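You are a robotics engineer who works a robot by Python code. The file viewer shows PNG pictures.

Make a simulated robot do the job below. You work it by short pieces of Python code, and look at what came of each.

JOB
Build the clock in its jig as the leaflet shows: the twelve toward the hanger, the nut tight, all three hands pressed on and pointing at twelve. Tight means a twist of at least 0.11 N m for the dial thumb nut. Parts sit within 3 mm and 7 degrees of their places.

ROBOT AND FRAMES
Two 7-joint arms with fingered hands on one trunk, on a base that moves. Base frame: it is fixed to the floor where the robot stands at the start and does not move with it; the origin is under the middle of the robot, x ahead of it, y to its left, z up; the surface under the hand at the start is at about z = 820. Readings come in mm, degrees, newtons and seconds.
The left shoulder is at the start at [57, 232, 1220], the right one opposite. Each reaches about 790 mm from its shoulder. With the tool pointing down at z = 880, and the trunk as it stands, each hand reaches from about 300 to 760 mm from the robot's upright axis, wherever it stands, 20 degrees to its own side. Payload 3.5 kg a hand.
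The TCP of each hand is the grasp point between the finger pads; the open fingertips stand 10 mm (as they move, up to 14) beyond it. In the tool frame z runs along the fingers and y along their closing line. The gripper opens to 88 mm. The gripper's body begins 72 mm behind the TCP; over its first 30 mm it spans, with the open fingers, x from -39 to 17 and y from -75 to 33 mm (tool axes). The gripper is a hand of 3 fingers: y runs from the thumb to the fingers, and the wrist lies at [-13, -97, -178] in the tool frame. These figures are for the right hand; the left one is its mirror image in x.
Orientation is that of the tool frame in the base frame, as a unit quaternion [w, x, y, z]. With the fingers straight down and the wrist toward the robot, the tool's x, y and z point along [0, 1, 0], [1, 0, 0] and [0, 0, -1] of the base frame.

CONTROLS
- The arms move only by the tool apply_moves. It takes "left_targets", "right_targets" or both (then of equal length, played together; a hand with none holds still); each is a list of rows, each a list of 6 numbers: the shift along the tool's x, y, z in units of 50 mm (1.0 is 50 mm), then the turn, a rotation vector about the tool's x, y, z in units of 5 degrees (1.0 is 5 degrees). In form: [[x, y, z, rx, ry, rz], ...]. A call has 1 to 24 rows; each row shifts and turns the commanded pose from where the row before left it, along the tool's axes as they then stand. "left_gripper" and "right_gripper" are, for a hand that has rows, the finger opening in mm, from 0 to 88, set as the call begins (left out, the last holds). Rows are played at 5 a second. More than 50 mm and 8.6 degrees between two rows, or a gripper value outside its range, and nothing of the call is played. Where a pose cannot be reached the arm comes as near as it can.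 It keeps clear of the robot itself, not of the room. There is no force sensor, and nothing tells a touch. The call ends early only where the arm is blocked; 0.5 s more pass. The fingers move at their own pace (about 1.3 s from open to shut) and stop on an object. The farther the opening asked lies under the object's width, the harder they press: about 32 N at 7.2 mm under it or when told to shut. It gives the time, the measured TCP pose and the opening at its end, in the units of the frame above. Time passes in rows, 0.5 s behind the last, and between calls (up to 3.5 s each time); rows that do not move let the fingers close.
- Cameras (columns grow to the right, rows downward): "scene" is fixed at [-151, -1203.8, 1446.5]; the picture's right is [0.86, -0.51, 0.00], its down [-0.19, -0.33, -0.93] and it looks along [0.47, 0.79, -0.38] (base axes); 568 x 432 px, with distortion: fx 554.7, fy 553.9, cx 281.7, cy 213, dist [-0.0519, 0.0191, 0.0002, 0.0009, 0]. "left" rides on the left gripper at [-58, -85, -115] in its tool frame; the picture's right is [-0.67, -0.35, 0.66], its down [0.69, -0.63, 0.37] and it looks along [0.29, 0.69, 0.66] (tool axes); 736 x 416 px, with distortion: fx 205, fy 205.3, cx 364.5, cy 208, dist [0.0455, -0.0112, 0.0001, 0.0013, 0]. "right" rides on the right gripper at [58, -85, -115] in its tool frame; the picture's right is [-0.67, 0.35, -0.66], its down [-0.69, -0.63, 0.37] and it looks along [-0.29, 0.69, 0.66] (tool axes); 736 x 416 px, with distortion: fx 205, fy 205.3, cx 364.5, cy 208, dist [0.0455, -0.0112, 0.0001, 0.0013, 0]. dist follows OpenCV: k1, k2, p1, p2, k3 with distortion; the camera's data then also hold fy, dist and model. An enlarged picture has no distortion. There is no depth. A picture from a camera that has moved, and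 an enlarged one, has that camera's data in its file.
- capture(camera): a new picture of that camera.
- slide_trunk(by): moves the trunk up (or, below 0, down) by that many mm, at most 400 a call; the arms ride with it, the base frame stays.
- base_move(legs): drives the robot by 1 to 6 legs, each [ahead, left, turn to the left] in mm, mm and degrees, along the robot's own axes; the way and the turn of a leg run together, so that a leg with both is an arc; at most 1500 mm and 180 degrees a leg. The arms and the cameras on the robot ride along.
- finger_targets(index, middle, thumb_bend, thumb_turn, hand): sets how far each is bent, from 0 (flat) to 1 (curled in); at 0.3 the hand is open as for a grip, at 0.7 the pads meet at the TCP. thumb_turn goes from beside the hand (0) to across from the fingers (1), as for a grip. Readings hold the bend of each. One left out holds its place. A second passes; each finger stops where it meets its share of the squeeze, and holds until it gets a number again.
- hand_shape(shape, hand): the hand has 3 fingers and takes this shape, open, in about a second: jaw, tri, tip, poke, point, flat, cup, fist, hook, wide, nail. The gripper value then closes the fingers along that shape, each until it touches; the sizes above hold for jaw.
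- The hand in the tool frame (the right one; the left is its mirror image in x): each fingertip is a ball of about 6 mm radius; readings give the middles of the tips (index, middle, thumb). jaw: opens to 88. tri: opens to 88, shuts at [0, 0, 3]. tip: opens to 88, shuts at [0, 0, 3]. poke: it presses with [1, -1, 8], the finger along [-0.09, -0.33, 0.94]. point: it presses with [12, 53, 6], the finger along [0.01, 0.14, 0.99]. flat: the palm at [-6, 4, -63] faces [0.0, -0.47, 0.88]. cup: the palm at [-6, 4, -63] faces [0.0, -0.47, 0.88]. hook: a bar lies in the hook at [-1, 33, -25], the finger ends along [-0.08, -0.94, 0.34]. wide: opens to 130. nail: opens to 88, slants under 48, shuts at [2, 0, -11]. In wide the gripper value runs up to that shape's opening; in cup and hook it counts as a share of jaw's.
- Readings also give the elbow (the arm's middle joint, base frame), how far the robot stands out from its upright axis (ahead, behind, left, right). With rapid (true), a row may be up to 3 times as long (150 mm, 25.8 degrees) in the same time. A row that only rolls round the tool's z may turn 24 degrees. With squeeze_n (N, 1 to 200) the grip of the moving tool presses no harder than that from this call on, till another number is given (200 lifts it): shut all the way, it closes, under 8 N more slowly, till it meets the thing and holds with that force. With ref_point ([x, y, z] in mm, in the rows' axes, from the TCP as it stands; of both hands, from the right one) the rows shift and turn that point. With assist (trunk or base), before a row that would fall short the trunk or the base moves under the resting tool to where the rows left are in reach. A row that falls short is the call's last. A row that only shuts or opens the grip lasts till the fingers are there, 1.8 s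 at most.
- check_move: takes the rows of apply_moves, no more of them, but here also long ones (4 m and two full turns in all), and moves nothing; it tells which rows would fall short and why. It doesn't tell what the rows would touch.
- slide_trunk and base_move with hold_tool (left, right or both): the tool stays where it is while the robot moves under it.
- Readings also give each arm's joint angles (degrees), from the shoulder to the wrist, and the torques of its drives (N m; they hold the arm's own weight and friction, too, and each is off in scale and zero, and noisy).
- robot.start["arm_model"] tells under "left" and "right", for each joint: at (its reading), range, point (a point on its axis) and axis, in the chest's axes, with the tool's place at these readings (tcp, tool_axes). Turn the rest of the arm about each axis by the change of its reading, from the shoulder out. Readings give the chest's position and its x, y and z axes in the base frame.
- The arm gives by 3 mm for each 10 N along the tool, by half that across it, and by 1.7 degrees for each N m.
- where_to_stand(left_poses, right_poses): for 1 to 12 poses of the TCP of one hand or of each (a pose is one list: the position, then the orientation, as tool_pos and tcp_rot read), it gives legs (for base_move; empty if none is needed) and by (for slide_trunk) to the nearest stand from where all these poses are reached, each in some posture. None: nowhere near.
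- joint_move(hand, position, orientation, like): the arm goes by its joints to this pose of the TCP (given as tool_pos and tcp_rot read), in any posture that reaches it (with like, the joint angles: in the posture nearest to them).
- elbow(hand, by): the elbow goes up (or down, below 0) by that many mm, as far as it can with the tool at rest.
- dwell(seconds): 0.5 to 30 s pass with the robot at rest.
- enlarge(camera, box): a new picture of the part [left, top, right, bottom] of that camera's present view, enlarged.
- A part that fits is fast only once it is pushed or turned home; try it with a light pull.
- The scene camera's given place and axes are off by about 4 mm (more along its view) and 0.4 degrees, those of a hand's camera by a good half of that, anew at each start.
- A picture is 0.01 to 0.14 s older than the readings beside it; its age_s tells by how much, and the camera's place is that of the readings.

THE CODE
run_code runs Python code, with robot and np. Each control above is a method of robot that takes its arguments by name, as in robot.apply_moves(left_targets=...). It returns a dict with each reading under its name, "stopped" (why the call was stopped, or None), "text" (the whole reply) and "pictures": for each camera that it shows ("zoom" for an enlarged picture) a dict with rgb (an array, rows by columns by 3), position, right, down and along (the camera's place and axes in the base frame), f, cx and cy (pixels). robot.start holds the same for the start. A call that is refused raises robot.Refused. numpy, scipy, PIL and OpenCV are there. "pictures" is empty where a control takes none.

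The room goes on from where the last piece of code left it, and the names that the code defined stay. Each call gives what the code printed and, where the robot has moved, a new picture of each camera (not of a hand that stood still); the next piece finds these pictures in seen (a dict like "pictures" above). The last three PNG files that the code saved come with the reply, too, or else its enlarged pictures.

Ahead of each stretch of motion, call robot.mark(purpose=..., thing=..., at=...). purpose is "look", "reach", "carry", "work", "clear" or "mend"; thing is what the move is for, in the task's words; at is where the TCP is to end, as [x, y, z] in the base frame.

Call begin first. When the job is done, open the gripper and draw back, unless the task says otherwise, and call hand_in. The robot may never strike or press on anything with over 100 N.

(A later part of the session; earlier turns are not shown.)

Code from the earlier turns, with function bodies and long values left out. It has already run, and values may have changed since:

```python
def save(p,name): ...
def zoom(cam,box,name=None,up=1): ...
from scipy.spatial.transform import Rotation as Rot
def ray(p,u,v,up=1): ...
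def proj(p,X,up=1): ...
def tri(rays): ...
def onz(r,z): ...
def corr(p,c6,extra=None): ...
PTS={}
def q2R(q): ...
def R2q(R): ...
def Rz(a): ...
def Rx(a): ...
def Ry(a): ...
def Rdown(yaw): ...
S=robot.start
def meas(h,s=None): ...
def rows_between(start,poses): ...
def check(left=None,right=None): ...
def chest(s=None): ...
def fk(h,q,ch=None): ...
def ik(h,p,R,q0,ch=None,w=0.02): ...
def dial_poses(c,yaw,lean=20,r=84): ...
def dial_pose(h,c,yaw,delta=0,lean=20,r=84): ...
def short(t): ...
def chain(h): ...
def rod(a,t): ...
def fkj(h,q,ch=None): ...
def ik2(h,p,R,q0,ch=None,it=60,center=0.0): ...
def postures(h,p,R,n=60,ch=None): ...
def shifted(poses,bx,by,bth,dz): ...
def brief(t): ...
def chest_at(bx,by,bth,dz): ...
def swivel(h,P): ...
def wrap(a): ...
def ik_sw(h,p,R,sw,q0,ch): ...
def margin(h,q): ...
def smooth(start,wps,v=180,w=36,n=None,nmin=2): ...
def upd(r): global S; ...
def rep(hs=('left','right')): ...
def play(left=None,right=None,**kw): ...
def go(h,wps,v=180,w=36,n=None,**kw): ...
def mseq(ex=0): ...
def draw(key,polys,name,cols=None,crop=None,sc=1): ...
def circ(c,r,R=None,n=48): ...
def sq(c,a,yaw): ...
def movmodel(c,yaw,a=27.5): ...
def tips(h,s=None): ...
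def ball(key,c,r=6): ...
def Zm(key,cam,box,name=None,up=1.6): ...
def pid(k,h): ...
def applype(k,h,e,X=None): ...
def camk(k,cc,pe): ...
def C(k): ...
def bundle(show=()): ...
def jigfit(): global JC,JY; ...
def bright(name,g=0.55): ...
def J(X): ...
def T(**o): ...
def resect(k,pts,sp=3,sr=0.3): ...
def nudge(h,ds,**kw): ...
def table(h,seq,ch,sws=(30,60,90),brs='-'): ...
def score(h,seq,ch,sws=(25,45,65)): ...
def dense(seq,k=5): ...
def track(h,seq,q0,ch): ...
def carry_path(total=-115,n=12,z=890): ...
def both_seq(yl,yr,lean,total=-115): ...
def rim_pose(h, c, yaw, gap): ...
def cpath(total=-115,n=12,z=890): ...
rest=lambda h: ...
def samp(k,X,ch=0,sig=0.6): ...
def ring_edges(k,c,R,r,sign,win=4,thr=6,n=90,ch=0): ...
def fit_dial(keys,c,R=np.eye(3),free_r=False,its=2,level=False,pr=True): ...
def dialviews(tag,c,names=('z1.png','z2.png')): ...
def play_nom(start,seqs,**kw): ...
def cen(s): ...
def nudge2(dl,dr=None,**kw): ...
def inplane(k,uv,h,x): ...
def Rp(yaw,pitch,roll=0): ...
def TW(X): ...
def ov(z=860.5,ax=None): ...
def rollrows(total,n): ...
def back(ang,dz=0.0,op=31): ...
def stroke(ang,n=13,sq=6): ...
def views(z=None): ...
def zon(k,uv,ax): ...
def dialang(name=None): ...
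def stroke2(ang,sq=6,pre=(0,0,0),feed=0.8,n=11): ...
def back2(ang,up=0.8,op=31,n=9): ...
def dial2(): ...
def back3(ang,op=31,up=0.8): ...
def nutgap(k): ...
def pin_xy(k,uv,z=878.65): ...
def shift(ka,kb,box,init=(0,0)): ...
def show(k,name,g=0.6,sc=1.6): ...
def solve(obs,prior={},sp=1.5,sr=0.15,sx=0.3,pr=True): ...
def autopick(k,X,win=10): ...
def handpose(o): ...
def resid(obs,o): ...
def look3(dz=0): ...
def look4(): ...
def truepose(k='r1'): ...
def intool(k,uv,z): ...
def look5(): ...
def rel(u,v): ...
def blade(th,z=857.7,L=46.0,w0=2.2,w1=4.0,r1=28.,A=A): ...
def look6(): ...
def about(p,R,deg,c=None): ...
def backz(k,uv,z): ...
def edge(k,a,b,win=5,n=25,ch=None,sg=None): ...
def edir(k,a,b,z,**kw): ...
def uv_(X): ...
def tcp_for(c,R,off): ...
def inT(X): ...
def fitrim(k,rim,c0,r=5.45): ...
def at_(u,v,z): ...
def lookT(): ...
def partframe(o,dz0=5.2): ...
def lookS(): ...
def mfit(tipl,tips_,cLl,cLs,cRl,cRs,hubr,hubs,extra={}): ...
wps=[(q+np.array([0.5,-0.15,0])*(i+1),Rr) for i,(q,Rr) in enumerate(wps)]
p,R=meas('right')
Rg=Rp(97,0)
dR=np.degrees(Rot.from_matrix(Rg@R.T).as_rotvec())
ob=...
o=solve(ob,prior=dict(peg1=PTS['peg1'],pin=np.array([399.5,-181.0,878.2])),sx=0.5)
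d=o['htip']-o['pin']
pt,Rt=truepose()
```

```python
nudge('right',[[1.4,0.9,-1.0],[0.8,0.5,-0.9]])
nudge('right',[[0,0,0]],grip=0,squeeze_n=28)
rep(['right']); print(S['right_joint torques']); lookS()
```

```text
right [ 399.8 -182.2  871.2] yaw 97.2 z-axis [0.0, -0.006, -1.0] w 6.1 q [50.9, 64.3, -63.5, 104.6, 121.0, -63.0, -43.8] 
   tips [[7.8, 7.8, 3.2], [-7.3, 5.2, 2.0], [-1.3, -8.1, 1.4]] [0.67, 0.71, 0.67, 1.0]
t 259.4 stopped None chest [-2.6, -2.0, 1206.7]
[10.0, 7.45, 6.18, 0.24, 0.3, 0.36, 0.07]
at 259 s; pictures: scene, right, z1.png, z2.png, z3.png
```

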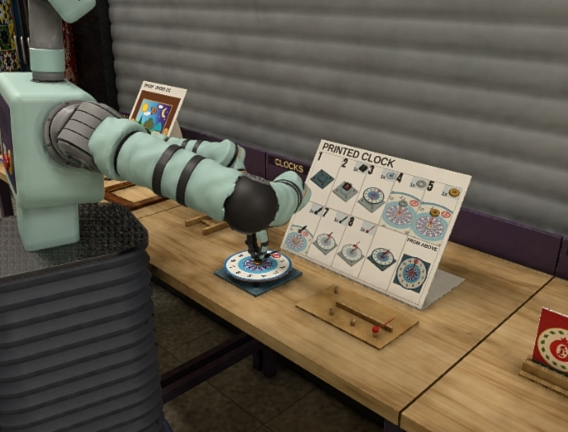

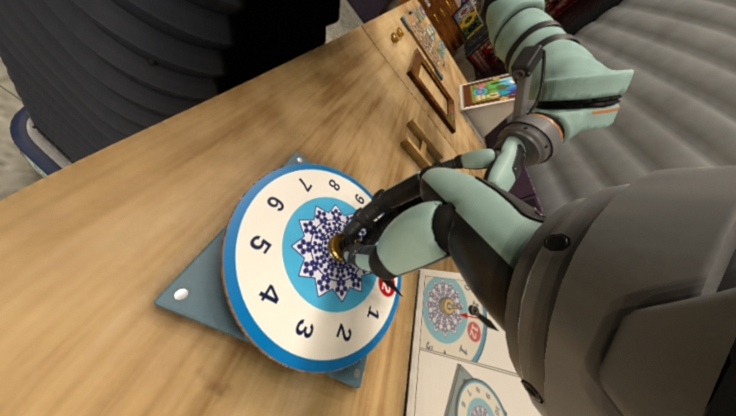

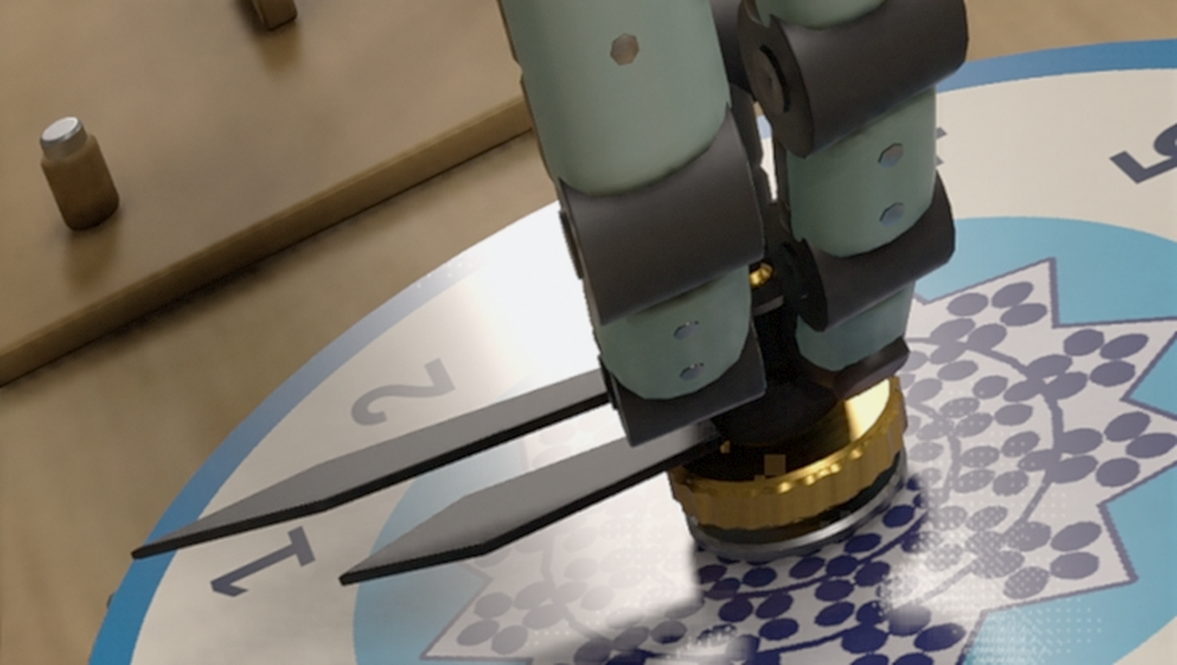

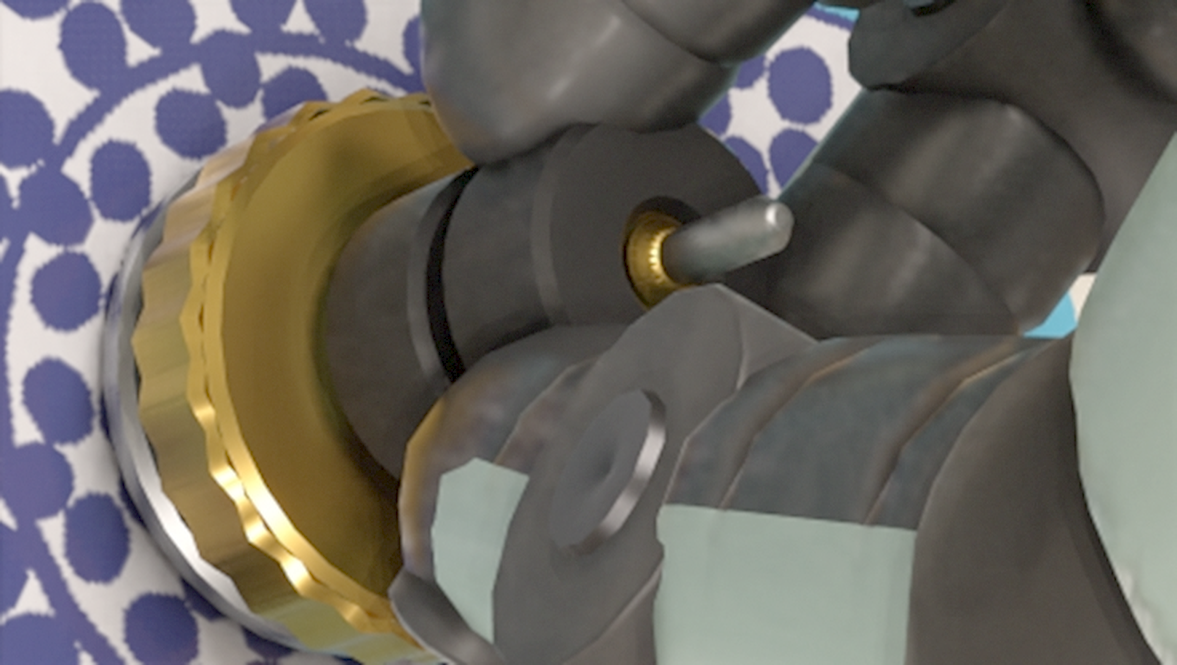

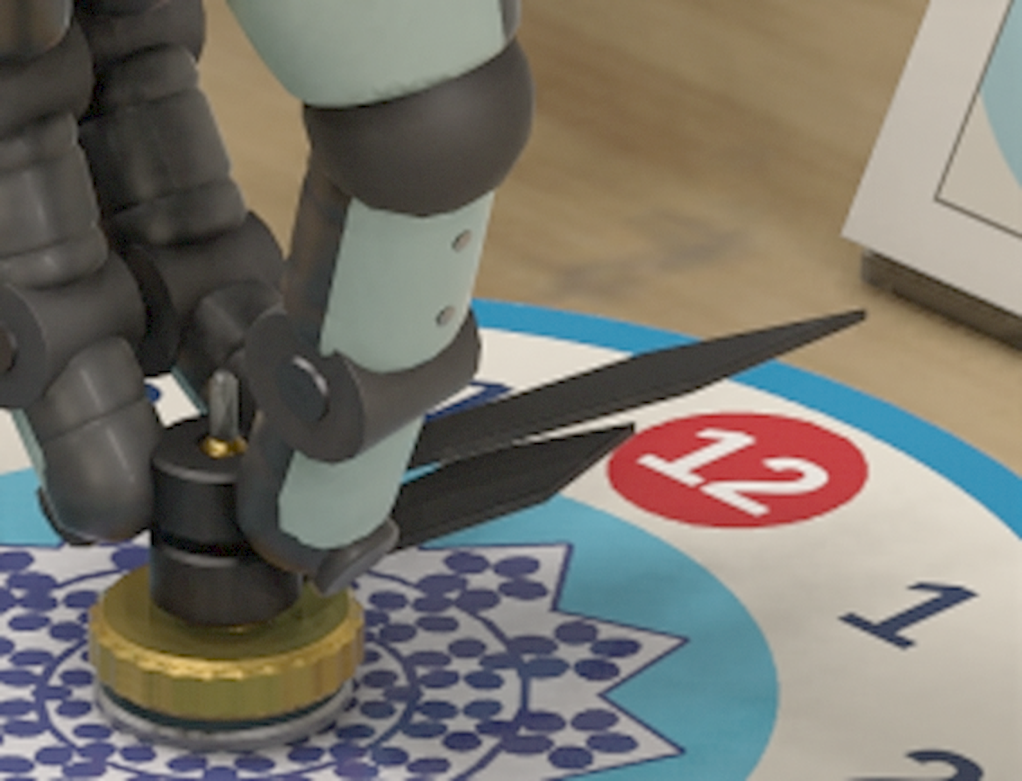

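```python
p,R=meas('right'); c=p+R@np.array([0.5,1.3,0]); c[2]=0
wps=[about(p,R,a,c) for a in (6,13)]
wps=[(q-[0,0,0.4*(i+1)],Rr) for i,(q,Rr) in enumerate(wps)]
play(right=wps)
rep(['right']); print(S['right_joint torques']); lookS()
```

```text
right [ 400.4 -183.2  872.6] yaw 110.1 z-axis [0.004, -0.001, -1.0] w 3.9 q [52.7, 61.2, -63.5, 99.9, 128.8, -73.5, -53.9] 
   tips [[7.2, 7.6, 3.1], [-9.7, 2.3, -0.4], [-1.7, -6.9, 1.7]] [0.68, 0.72, 0.67, 1.0]
t 260.3 stopped None chest [-2.7, -1.0, 1204.6]
[10.92, 5.87, 5.42, 0.49, 0.05, 0.76, 0.02]
at 260 s; pictures: scene, right, z1.png, z2.png, z3.png
```

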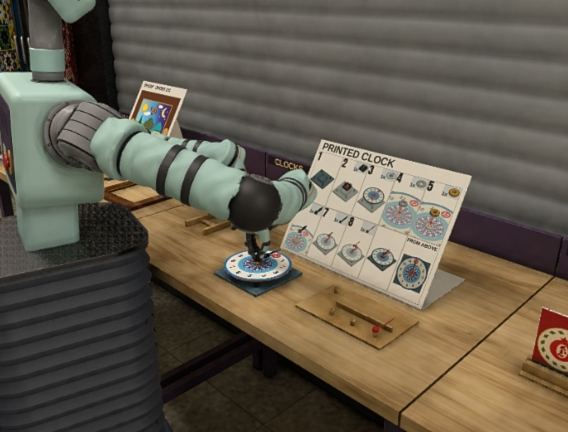

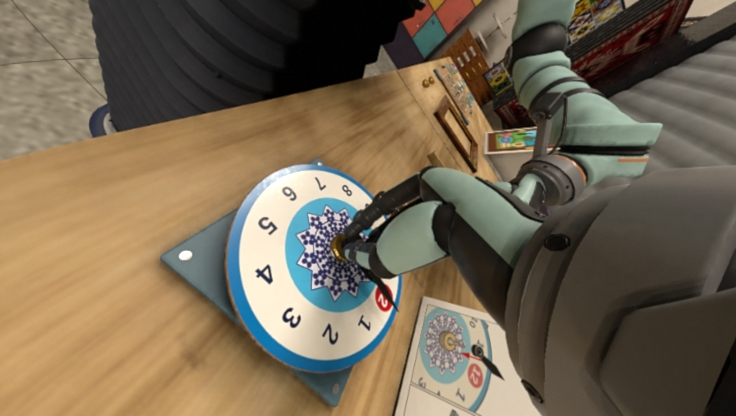

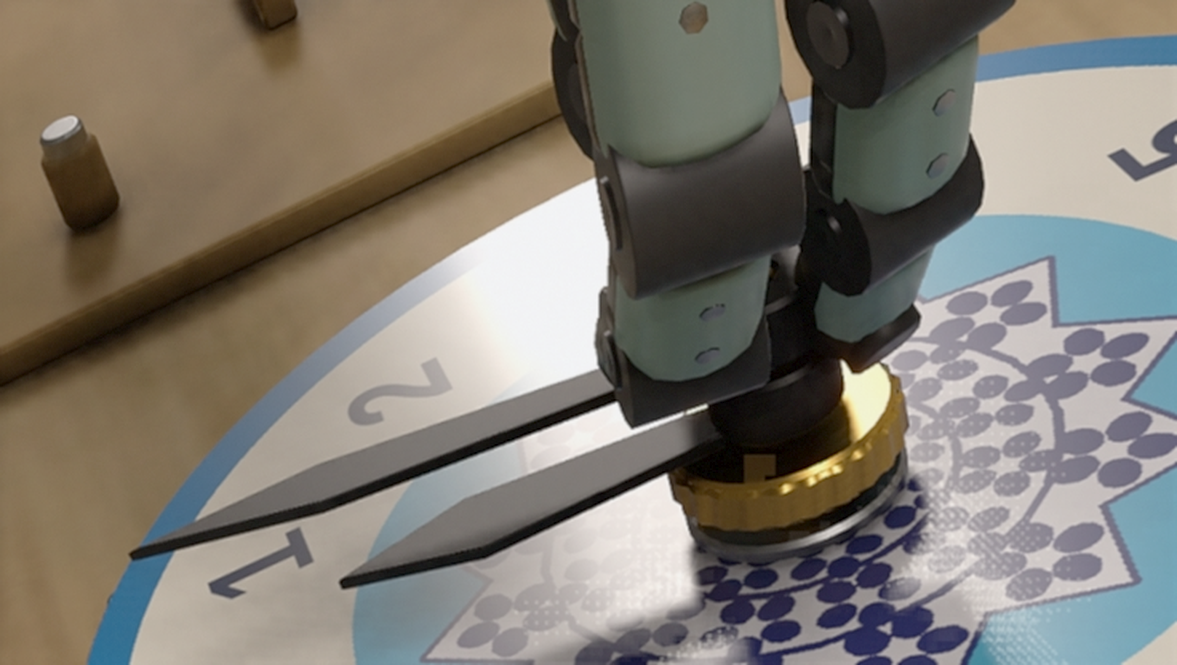

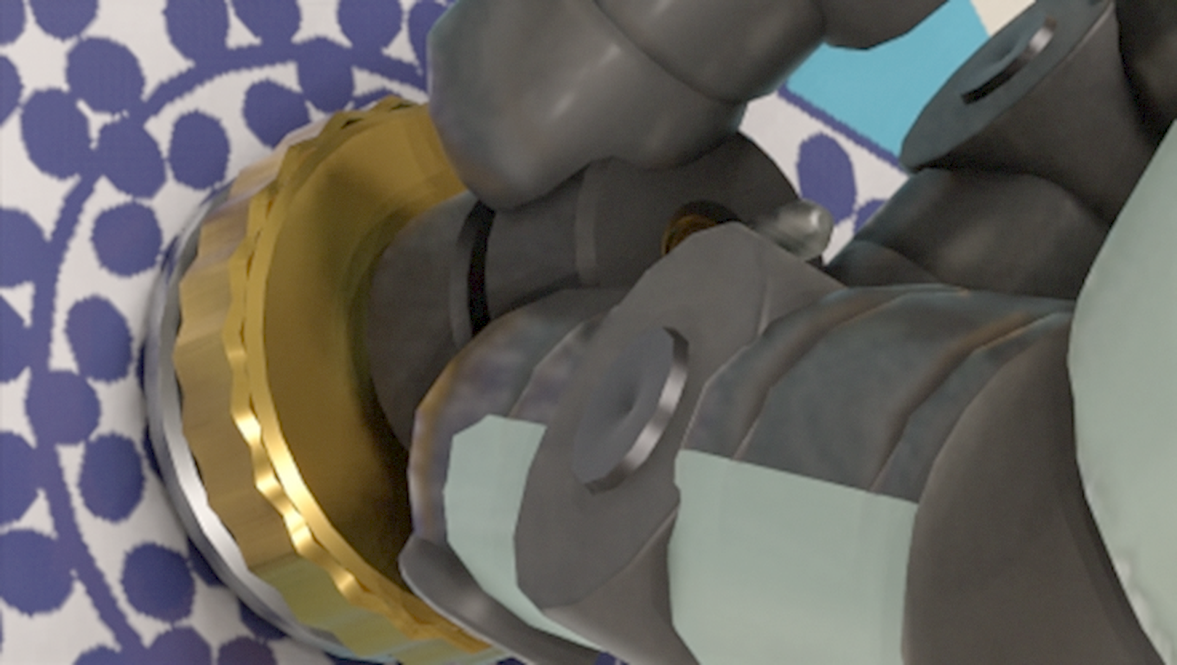

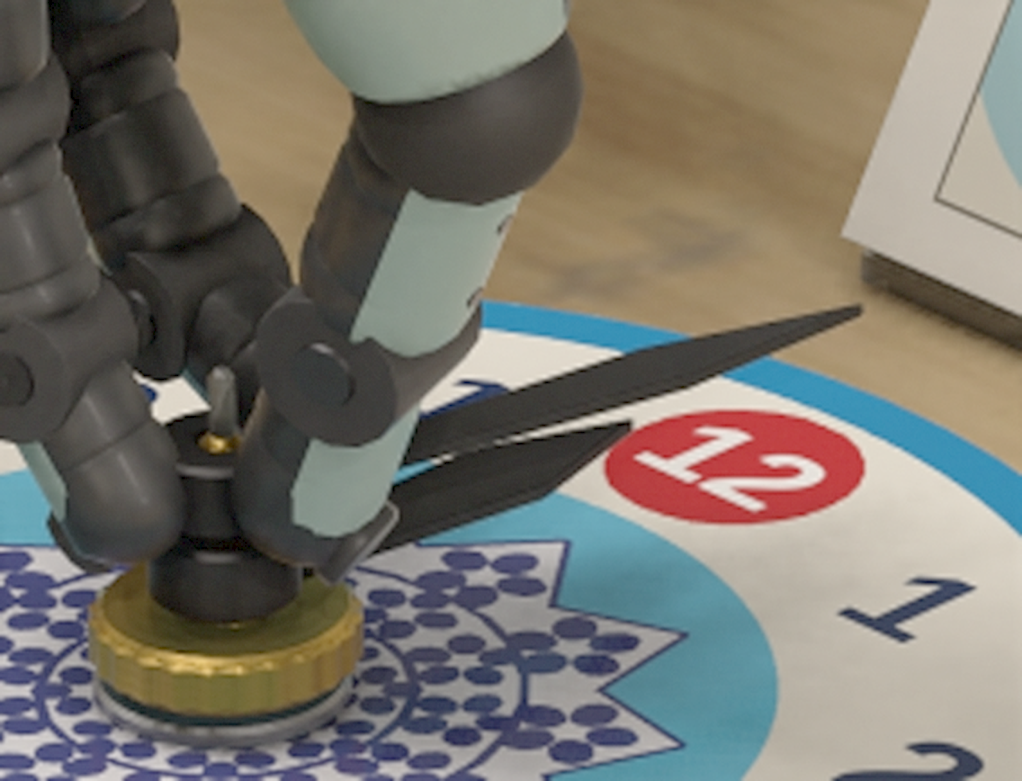

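```python
A=np.array([399.2,-181.1,0.]); th=4.6; er=Rz(th)[:,0]; et=Rz(th)[:,1]
p,R=meas('right'); Rv=Rp(th+90,0)
pv=A+37*er+[0,0,879]
robot.mark(purpose='mend',thing='minute hand',at=[float(v) for v in A+37*Rz(15)[:,0]+[0,0,871]])
path=[(p,R)]+smooth((p,R),[(p+5*er+[0,0,5],Rp(107,0)),(pv,Rv)],v=70,n=5)
play(right=path,right_gripper=16,squeeze_n=200)
nudge('right',[[0,0,-1],[0,0,-1.5]],grip=1)
rep(['right']); print(S['right_joint torques'])
def lookB():
    Zm('r1','right',[290,205,390,285],'z2.png'); Zm('s2','scene',[250,240,290,268],'z3.png',up=1.8); Zm('l2','left',[372,84,444,142],'z1.png')
    for n in ('z1.png','z2.png','z3.png'): bright(n,0.6 if n!='z1.png' else 0.7)
lookB()
```

```text
right [ 436.5 -176.9  875. ] yaw 94.8 z-axis [0.0, -0.008, -1.0] w 0.1 q [53.9, 60.1, -63.1, 96.7, 123.1, -65.4, -43.5] 
   tips [[6.9, 6.8, 3.8], [-6.6, 6.4, 3.3], [-0.4, -5.9, 4.1]] [0.67, 0.69, 0.7, 1.0]
t 263.5 stopped None chest [-2.2, -1.4, 1205.9]
[11.19, 7.25, 5.62, 0.83, 0.31, 0.2, 0.11]
at 263 s; pictures: scene, right, z1.png, z2.png, z3.png
```

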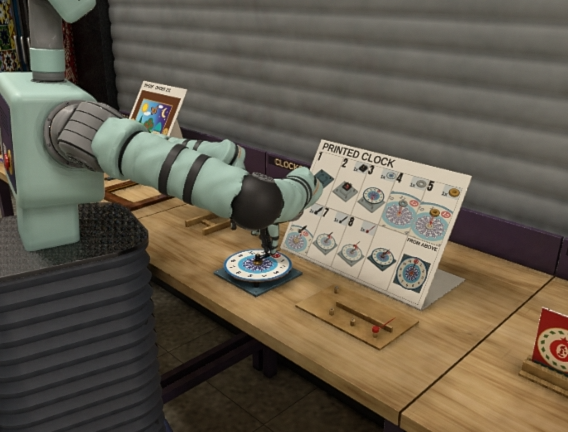

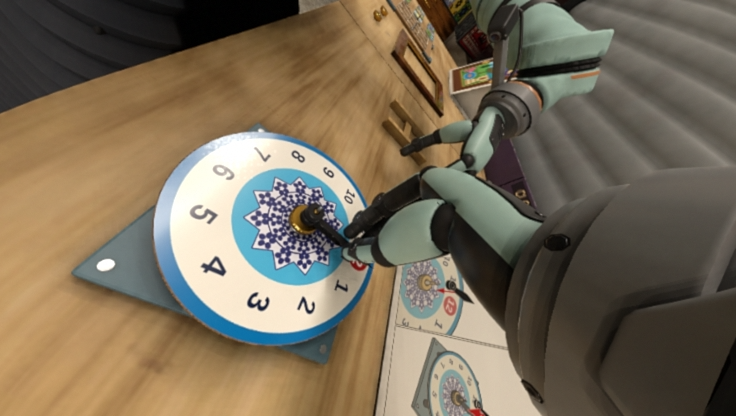

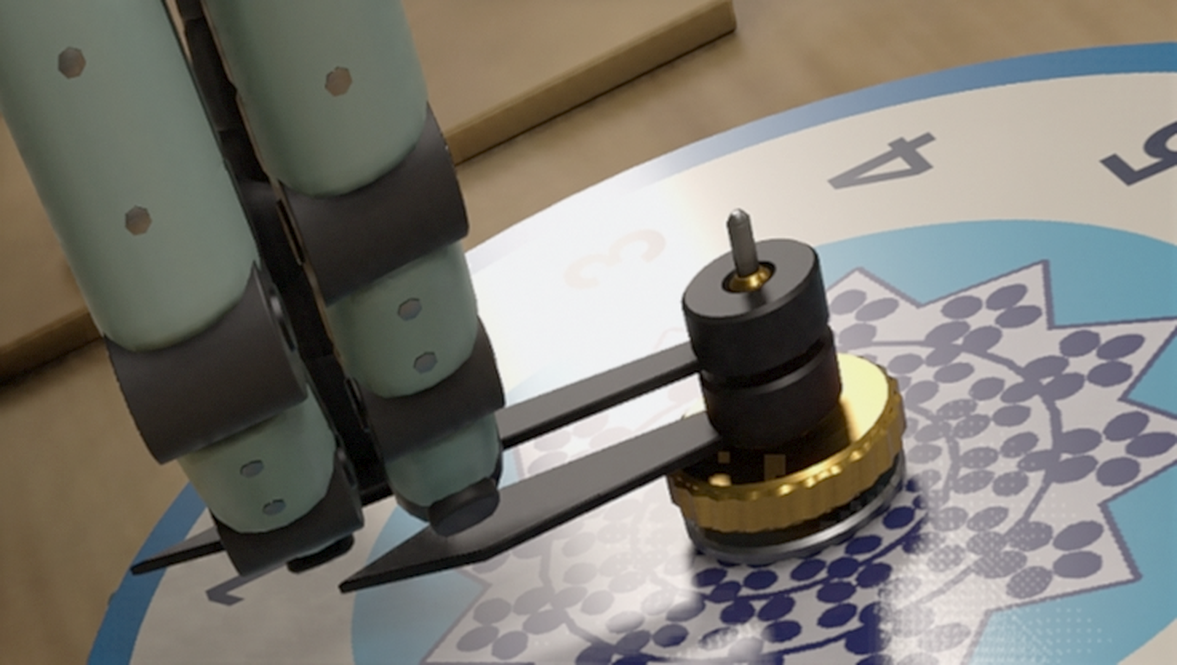

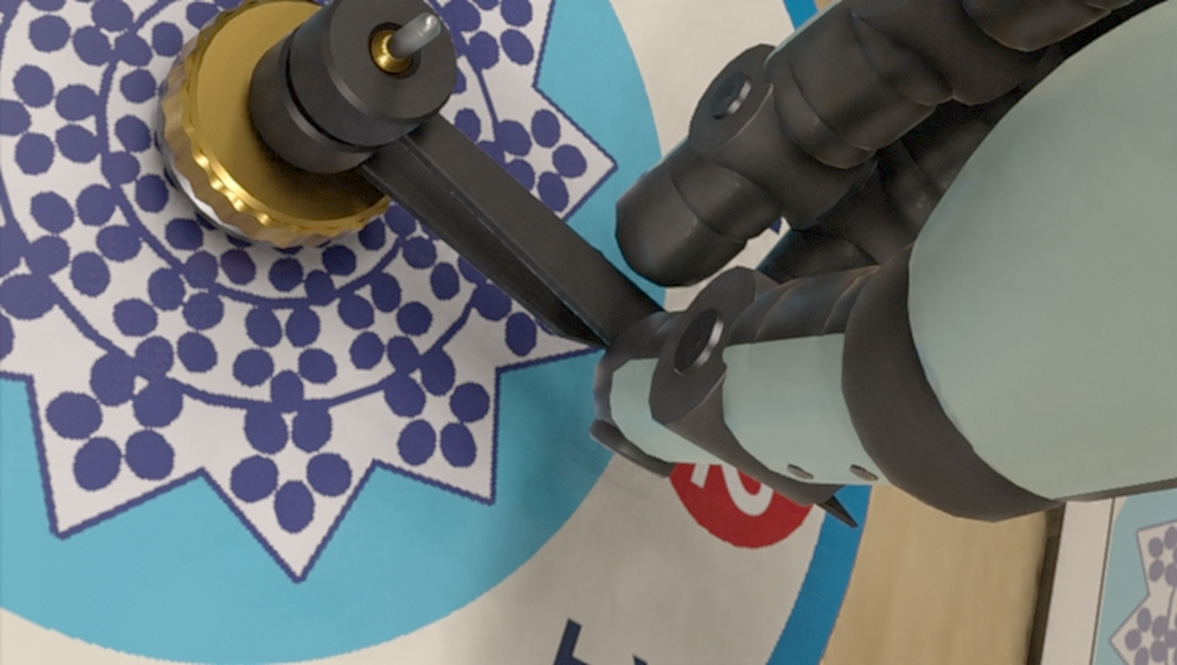

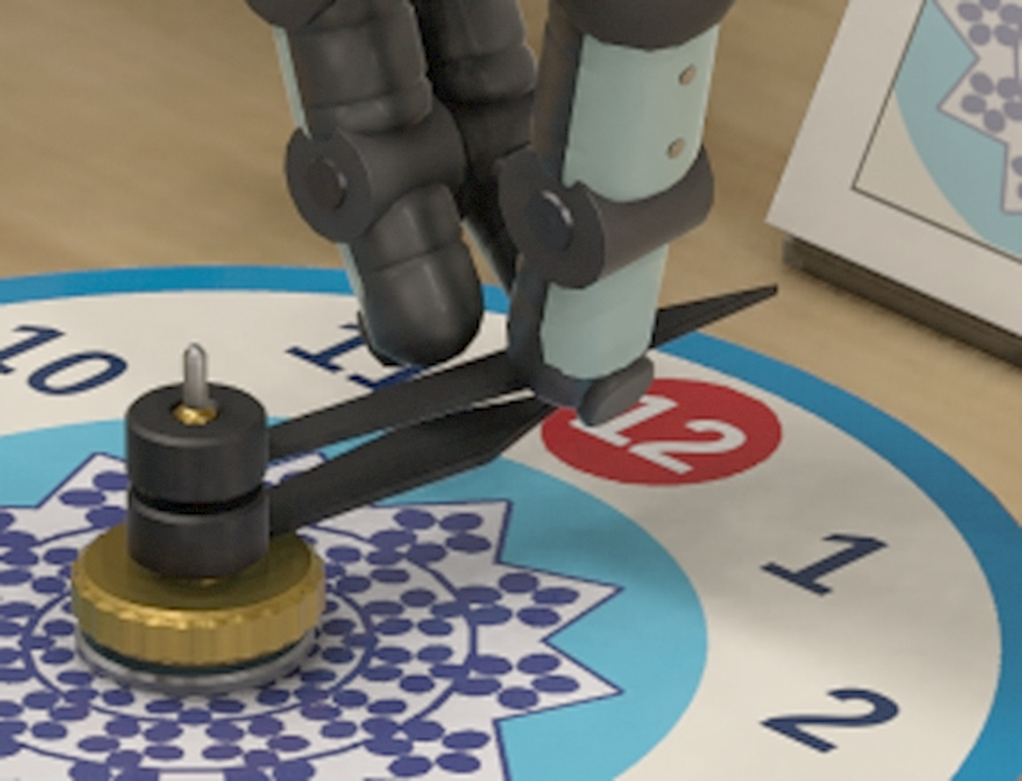

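```python
ob=dict(tip=dict(l2=(132,568),s2=(777,286),r1=(856,526)),pin=dict(r1=(429,25),s2=(195,347),l2=(738,213)),htip=dict(l2=(341,585)),
 hub=dict(r1=(393,48),s2=(196,413),l2=(749,277)),index=dict(s2=(420,302),r1=(675,225),l2=(443,463)),thumb=dict(s2=(572,343),r1=(660,385)))
o=solve(ob,prior=dict(htip=np.array([443.7,-172.3,858.8]),pin=np.array([399.3,-181.2,878.1])),sx=0.6)
d=o['tip']-o['hub']; print('minute',np.degrees(np.arctan2(d[1],d[0])),d)
th=np.degrees(np.arctan2(d[1],d[0])); er=Rz(th)[:,0]; et=Rz(th)[:,1]
pt,Rt=truepose(); print(pt)
for nm,X in [('idx',o['index']),('thumb',o['thumb'])]+[('r',pt+Rt@np.array(t)) for t in S['right_fingertips']]: print(nm,np.round([(X-o['hub'])@er,(X-o['hub'])@et,X[2]],1))
```

```text
('left', 444.6, -23.9, 866.7) [ 0.55  0.56 -0.76  0.03 -0.03  0.  ]
('right', 436.5, -176.9, 875.0) [ 0.43 -1.23 -0.76  0.02 -0.02  0.07]
{'tip': array([ 464.47, -175.12,  865.96]), 'pin': array([ 399.27, -181.34,  878.31]), 'htip': array([ 443.77, -172.23,  858.72]), 'hub': array([ 399.29, -181.12,  871.91]), 'index': array([ 429.65, -169.36,  870.13]), 'thumb': array([ 437.32, -183.53,  870.26])} rms 0.56 max 1.6
minute 5.258653789857323 [65.18  6.   -5.95]
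[ 437.03 -178.08  875.24]
idx [ 31.3   8.9 870.1]
thumb [ 37.7  -5.9 870.3]
r [ 31.    6.4 871.4]
r [ 44.5   5.9 871.9]
r [ 38.2  -6.4 871.2]
at 263 s; pictures: none, as the robot has not moved
```

```python
A=np.array([399.3,-181.2,0.])
p,R=meas('right')
wps=[(about(p,R,a)[0]-[0,0,dz],about(p,R,a)[1]) for a,dz in ((0,1.2),(2,2.0),(6,2.0),(10,2.0))]
play(right=wps)
rep(['right']); print(S['right_joint torques']); lookB()
```

```text
right [ 435.5 -173.8  872.6] yaw 104.1 z-axis [0.003, -0.01, -1.0] w 0.1 q [55.4, 57.1, -63.2, 93.1, 127.9, -72.9, -50.0] 
   tips [[6.6, 2.2, 1.2], [-6.8, 3.0, 3.1], [-0.2, -4.3, 3.7]] [0.71, 0.71, 0.7, 1.0]
t 264.8 stopped None chest [-2.6, -3.4, 1205.4]
[10.82, 2.52, 4.91, 1.58, 0.73, 0.87, 0.04]
at 265 s; pictures: scene, right, z1.png, z2.png, z3.png
```

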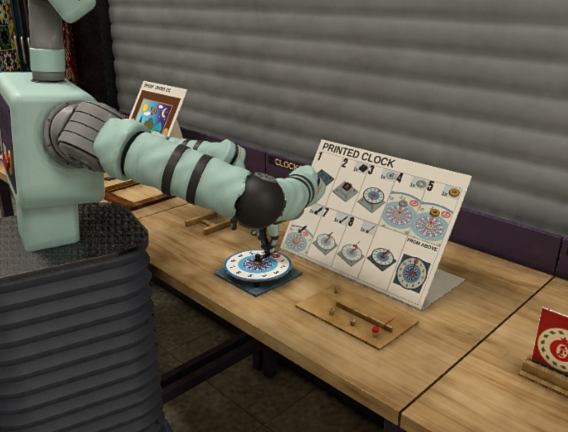

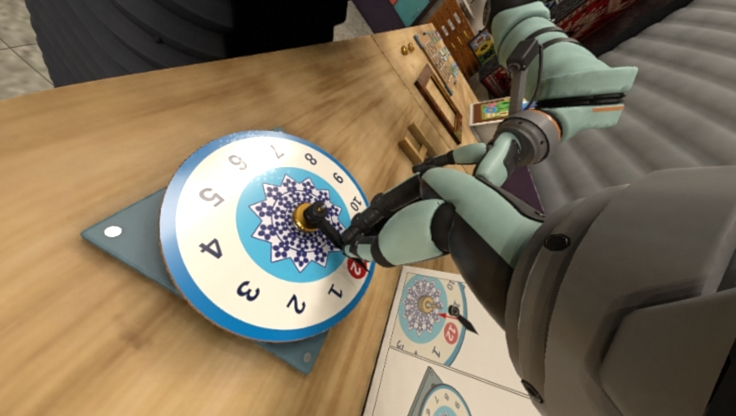

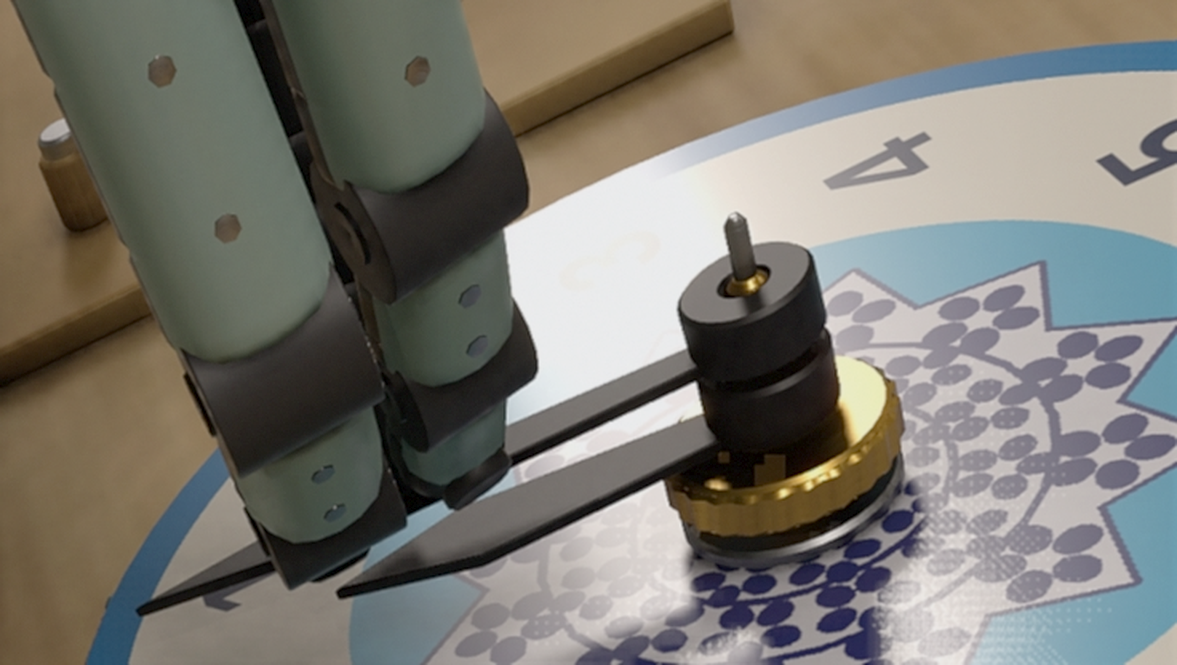

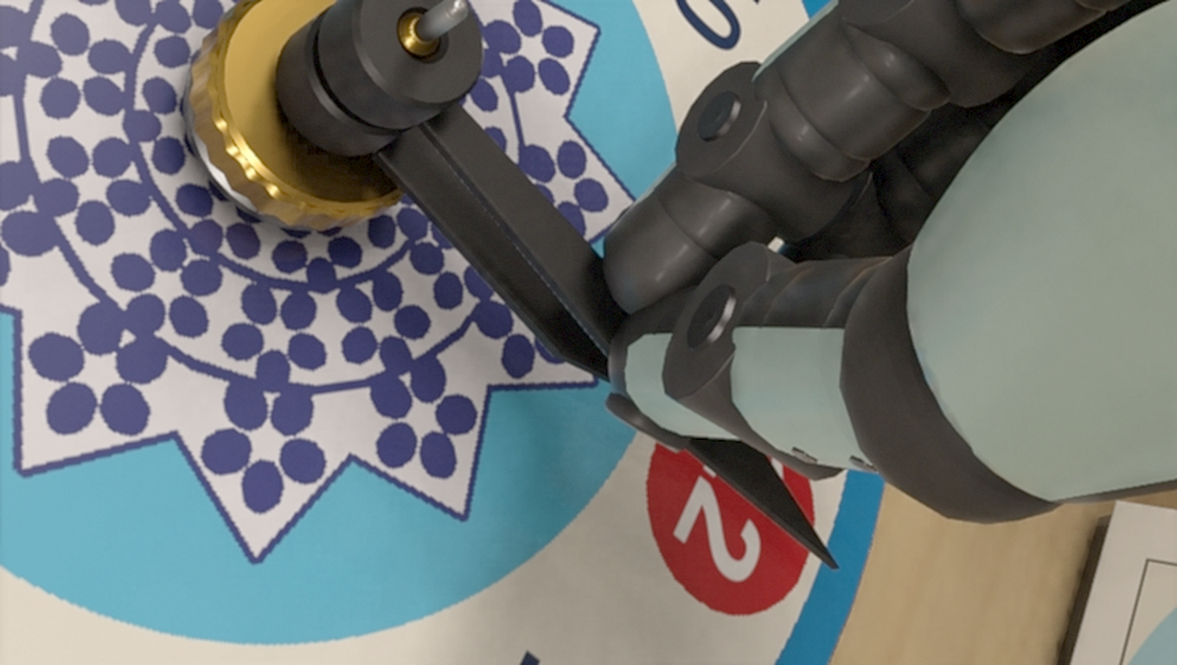

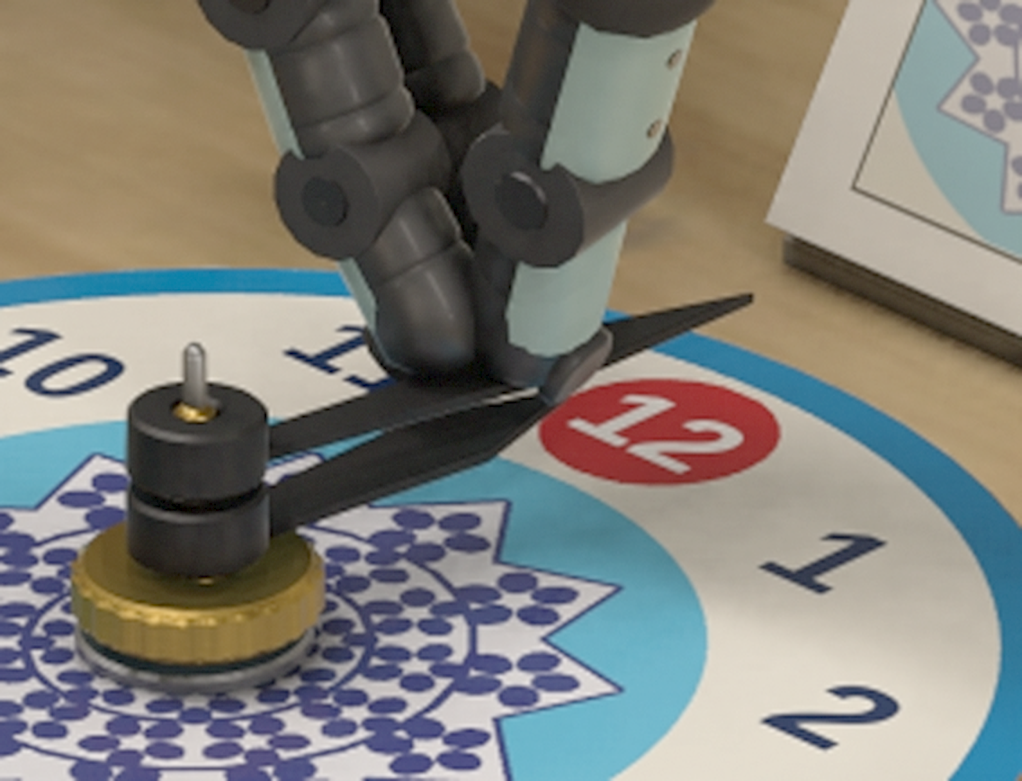

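```python
ob=dict(tip=dict(l2=(138,608),s2=(752,295),r1=(836,567)),pin=dict(r1=(458,8),s2=(195,347),l2=(736,217)),htip=dict(l2=(338,592)),
 hub=dict(r1=(423,33),s2=(197,411),l2=(745,281)))
o=solve(ob,prior=dict(htip=np.array([443.7,-172.3,858.8]),pin=np.array([399.3,-181.2,878.1])),sx=0.6)
d=o['tip']-o['hub']; print('minute',np.degrees(np.arctan2(d[1],d[0])),d)
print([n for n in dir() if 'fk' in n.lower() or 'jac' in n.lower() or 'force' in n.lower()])
AM=robot.start['arm_model']['right']
def jac(h,s):
    m=robot.start['arm_model'][h]; q=np.array(s[h+'_joint angles'])-np.array(m['at']); Rr=np.eye(3); tt=np.zeros(3); ax=[];pp=[]
    for i in range(7):
        a=Rr@np.array(m['axis'][i]); P=Rr@np.array(m['point'][i])+tt; ax.append(a); pp.append(P)
        Ri=Rot.from_rotvec(a*np.radians(q[i])).as_matrix(); Rr=Ri@Rr; tt=Ri@(tt-P)+P
    X=Rr@np.array(m['tcp'])+tt
    return np.array([np.cross(a,(X-P)/1000) for a,P in zip(ax,pp)])
J=jac('right',S); dt=np.array(S['right_joint torques'])-np.array([11.19,7.25,5.62,0.83,0.31,0.2,0.11])
w=np.array([1,1,1,1.5,4,4,4])[:,None]; F=np.linalg.lstsq(J*w,dt*w[:,0],rcond=None)[0]; print(F,J@F,dt); print([k for k in S if 'chest' in k])
```

```text
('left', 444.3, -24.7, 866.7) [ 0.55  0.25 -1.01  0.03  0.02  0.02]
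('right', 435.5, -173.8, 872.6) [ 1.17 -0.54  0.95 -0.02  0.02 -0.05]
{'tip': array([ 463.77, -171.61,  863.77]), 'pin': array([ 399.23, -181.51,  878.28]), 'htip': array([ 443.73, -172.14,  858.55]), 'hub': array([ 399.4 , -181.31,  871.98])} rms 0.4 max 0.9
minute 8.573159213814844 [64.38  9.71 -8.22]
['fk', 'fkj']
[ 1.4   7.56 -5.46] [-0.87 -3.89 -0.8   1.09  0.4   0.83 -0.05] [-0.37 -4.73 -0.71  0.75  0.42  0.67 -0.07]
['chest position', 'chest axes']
at 265 s; pictures: none, as the robot has not moved
```

```python
p,R=meas('right')
wps=[(about(p,R,a)[0]-[0,0,dz],R) for a,dz in ((2.5,0.5),(5,0.8))]
play(right=wps)
T0=np.array([11.19,7.25,5.62,0.83,0.31,0.2,0.11])
def Fest(T0=T0):
    J=jac('right',S); dt=np.array(S['right_joint torques'])-T0; return np.linalg.lstsq(J*w,dt*w[:,0],rcond=None)[0].round(1)
rep(['right']); print(S['right_joint torques'],Fest()); lookB()
```

```text
right [ 435.6 -172.6  872.7] yaw 104.1 z-axis [0.001, -0.012, -1.0] w 0.1 q [55.6, 56.8, -63.4, 93.1, 127.5, -72.7, -49.6] 
   tips [[7.0, 2.3, 1.9], [-9.4, -2.3, -0.9], [-0.2, -4.3, 3.7]] [0.71, 0.74, 0.7, 1.0]
t 265.7 stopped None chest [-2.2, -3.0, 1206.5]
[10.53, 0.2, 4.39, 2.92, 1.12, 1.4, -0.04] [ 1.3 12.4 -7.8]
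at 266 s; pictures: scene, z1.png, z2.png, z3.png
```

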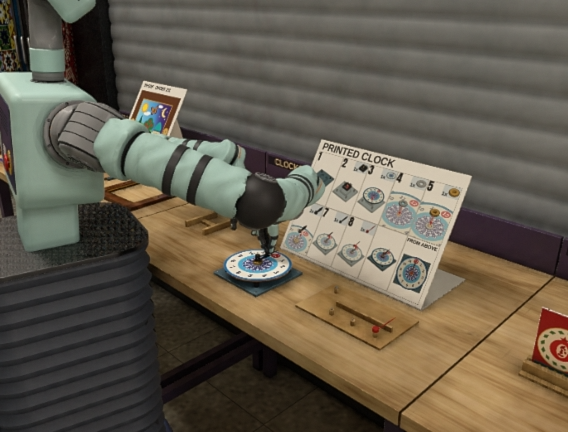

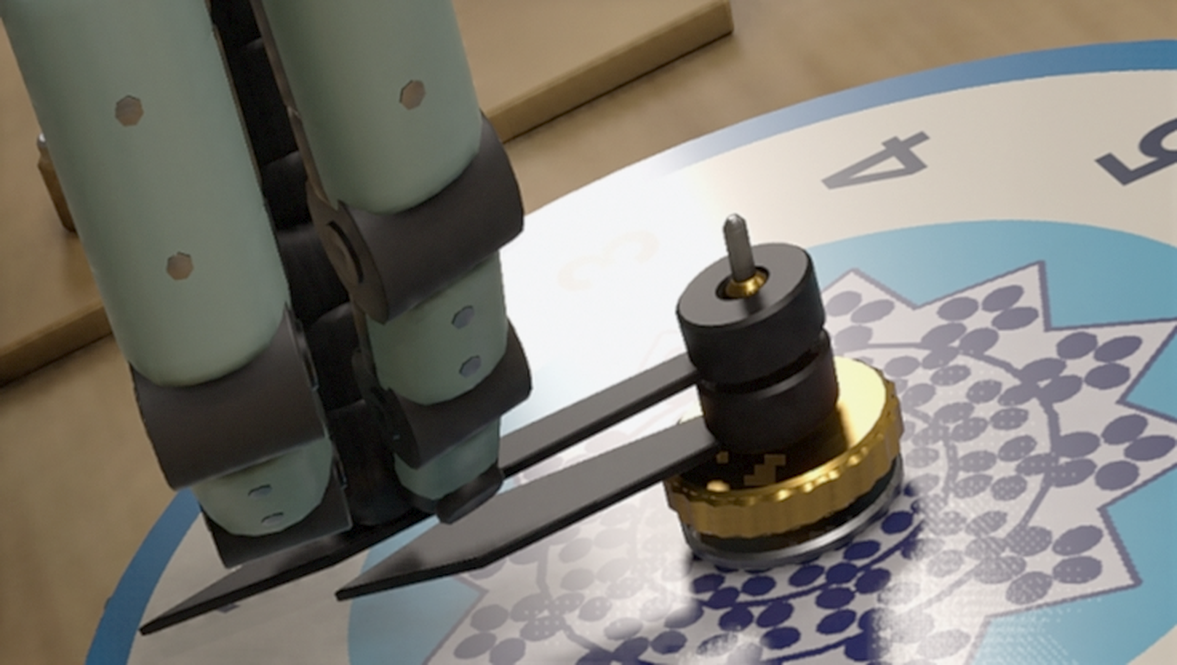

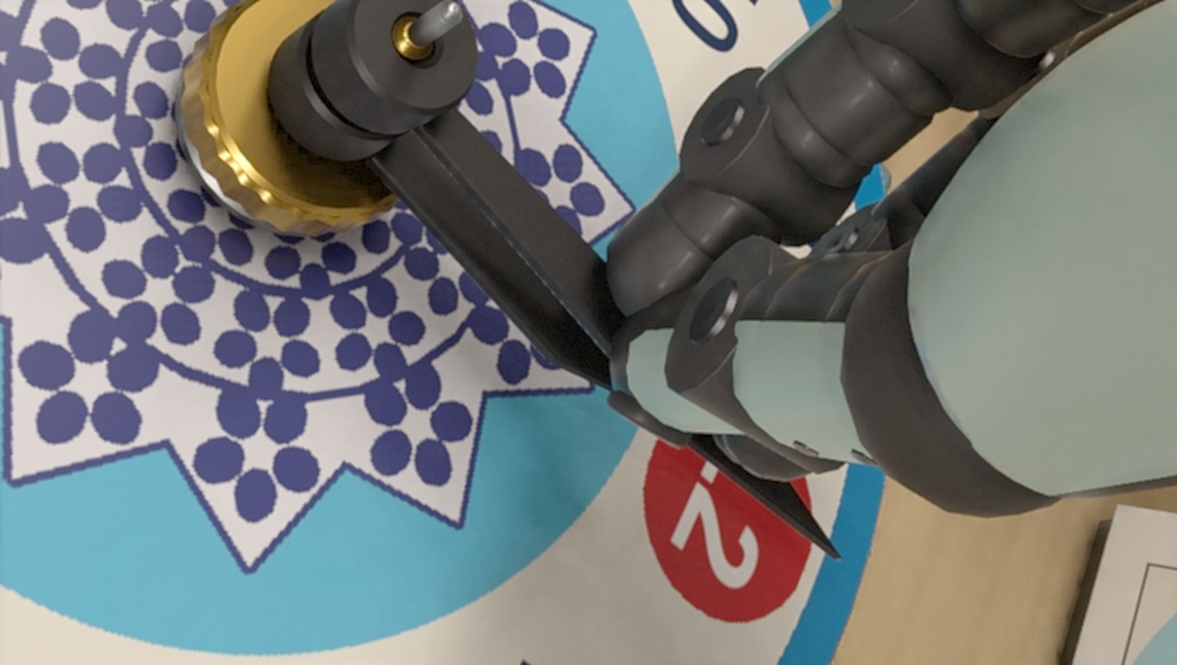

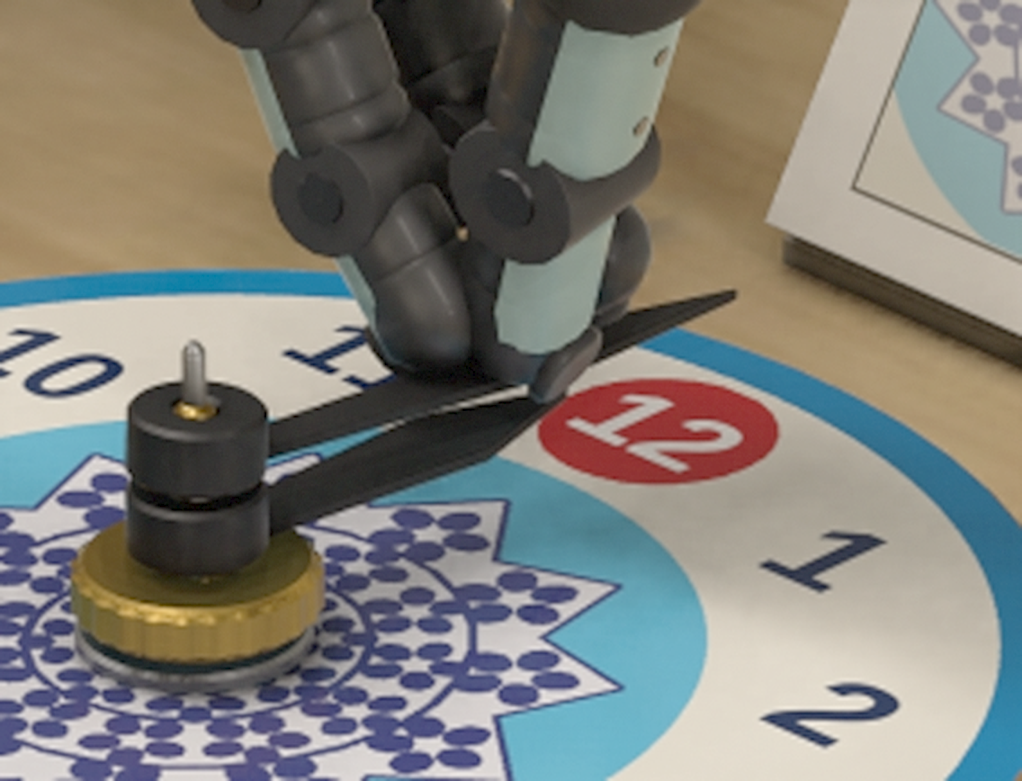

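```python
pc=np.array([434.1,-167.4,872.2]); Rc=Rp(104.8,0)
Rg=Rp(112,0); pg=A+[0,0,868.3]-Rg@np.array([0.2,1.3,0])
robot.mark(purpose='mend',thing='minute hand',at=[float(v) for v in pg])
path=[(np.array([435.5,-173.5,873.0]),Rp(104.5,0)),(np.array([433,-177,876.0]),Rp(105,0)),(np.array([420,-179.5,876.0]),Rp(107.5,0)),(np.array([407,-181.3,874.0]),Rp(110,0)),(pg+[1.5,0.2,2],Rp(111.5,0)),(pg,Rg)]
upd(robot.apply_moves(right_targets=rows_between((pc,Rc),path),right_gripper=17))
rep(['right']); print(S['right_joint torques']); lookS()
```

```text
right [ 400.5 -184.1  867.8] yaw 111.8 z-axis [0.001, -0.006, -1.0] w 18.8 q [53.1, 60.5, -64.1, 98.9, 129.2, -74.4, -55.1] 
   tips [[6.7, 14.7, 2.9], [-7.4, 13.6, 2.9], [0.8, -14.9, 1.9]] [0.62, 0.62, 0.61, 1.0]
t 267.2 stopped None chest [-2.5, -0.6, 1206.3]
[11.26, 7.18, 6.14, 0.55, 0.43, 0.15, 0.07]
at 267 s; pictures: scene, right, z1.png, z2.png, z3.png
```

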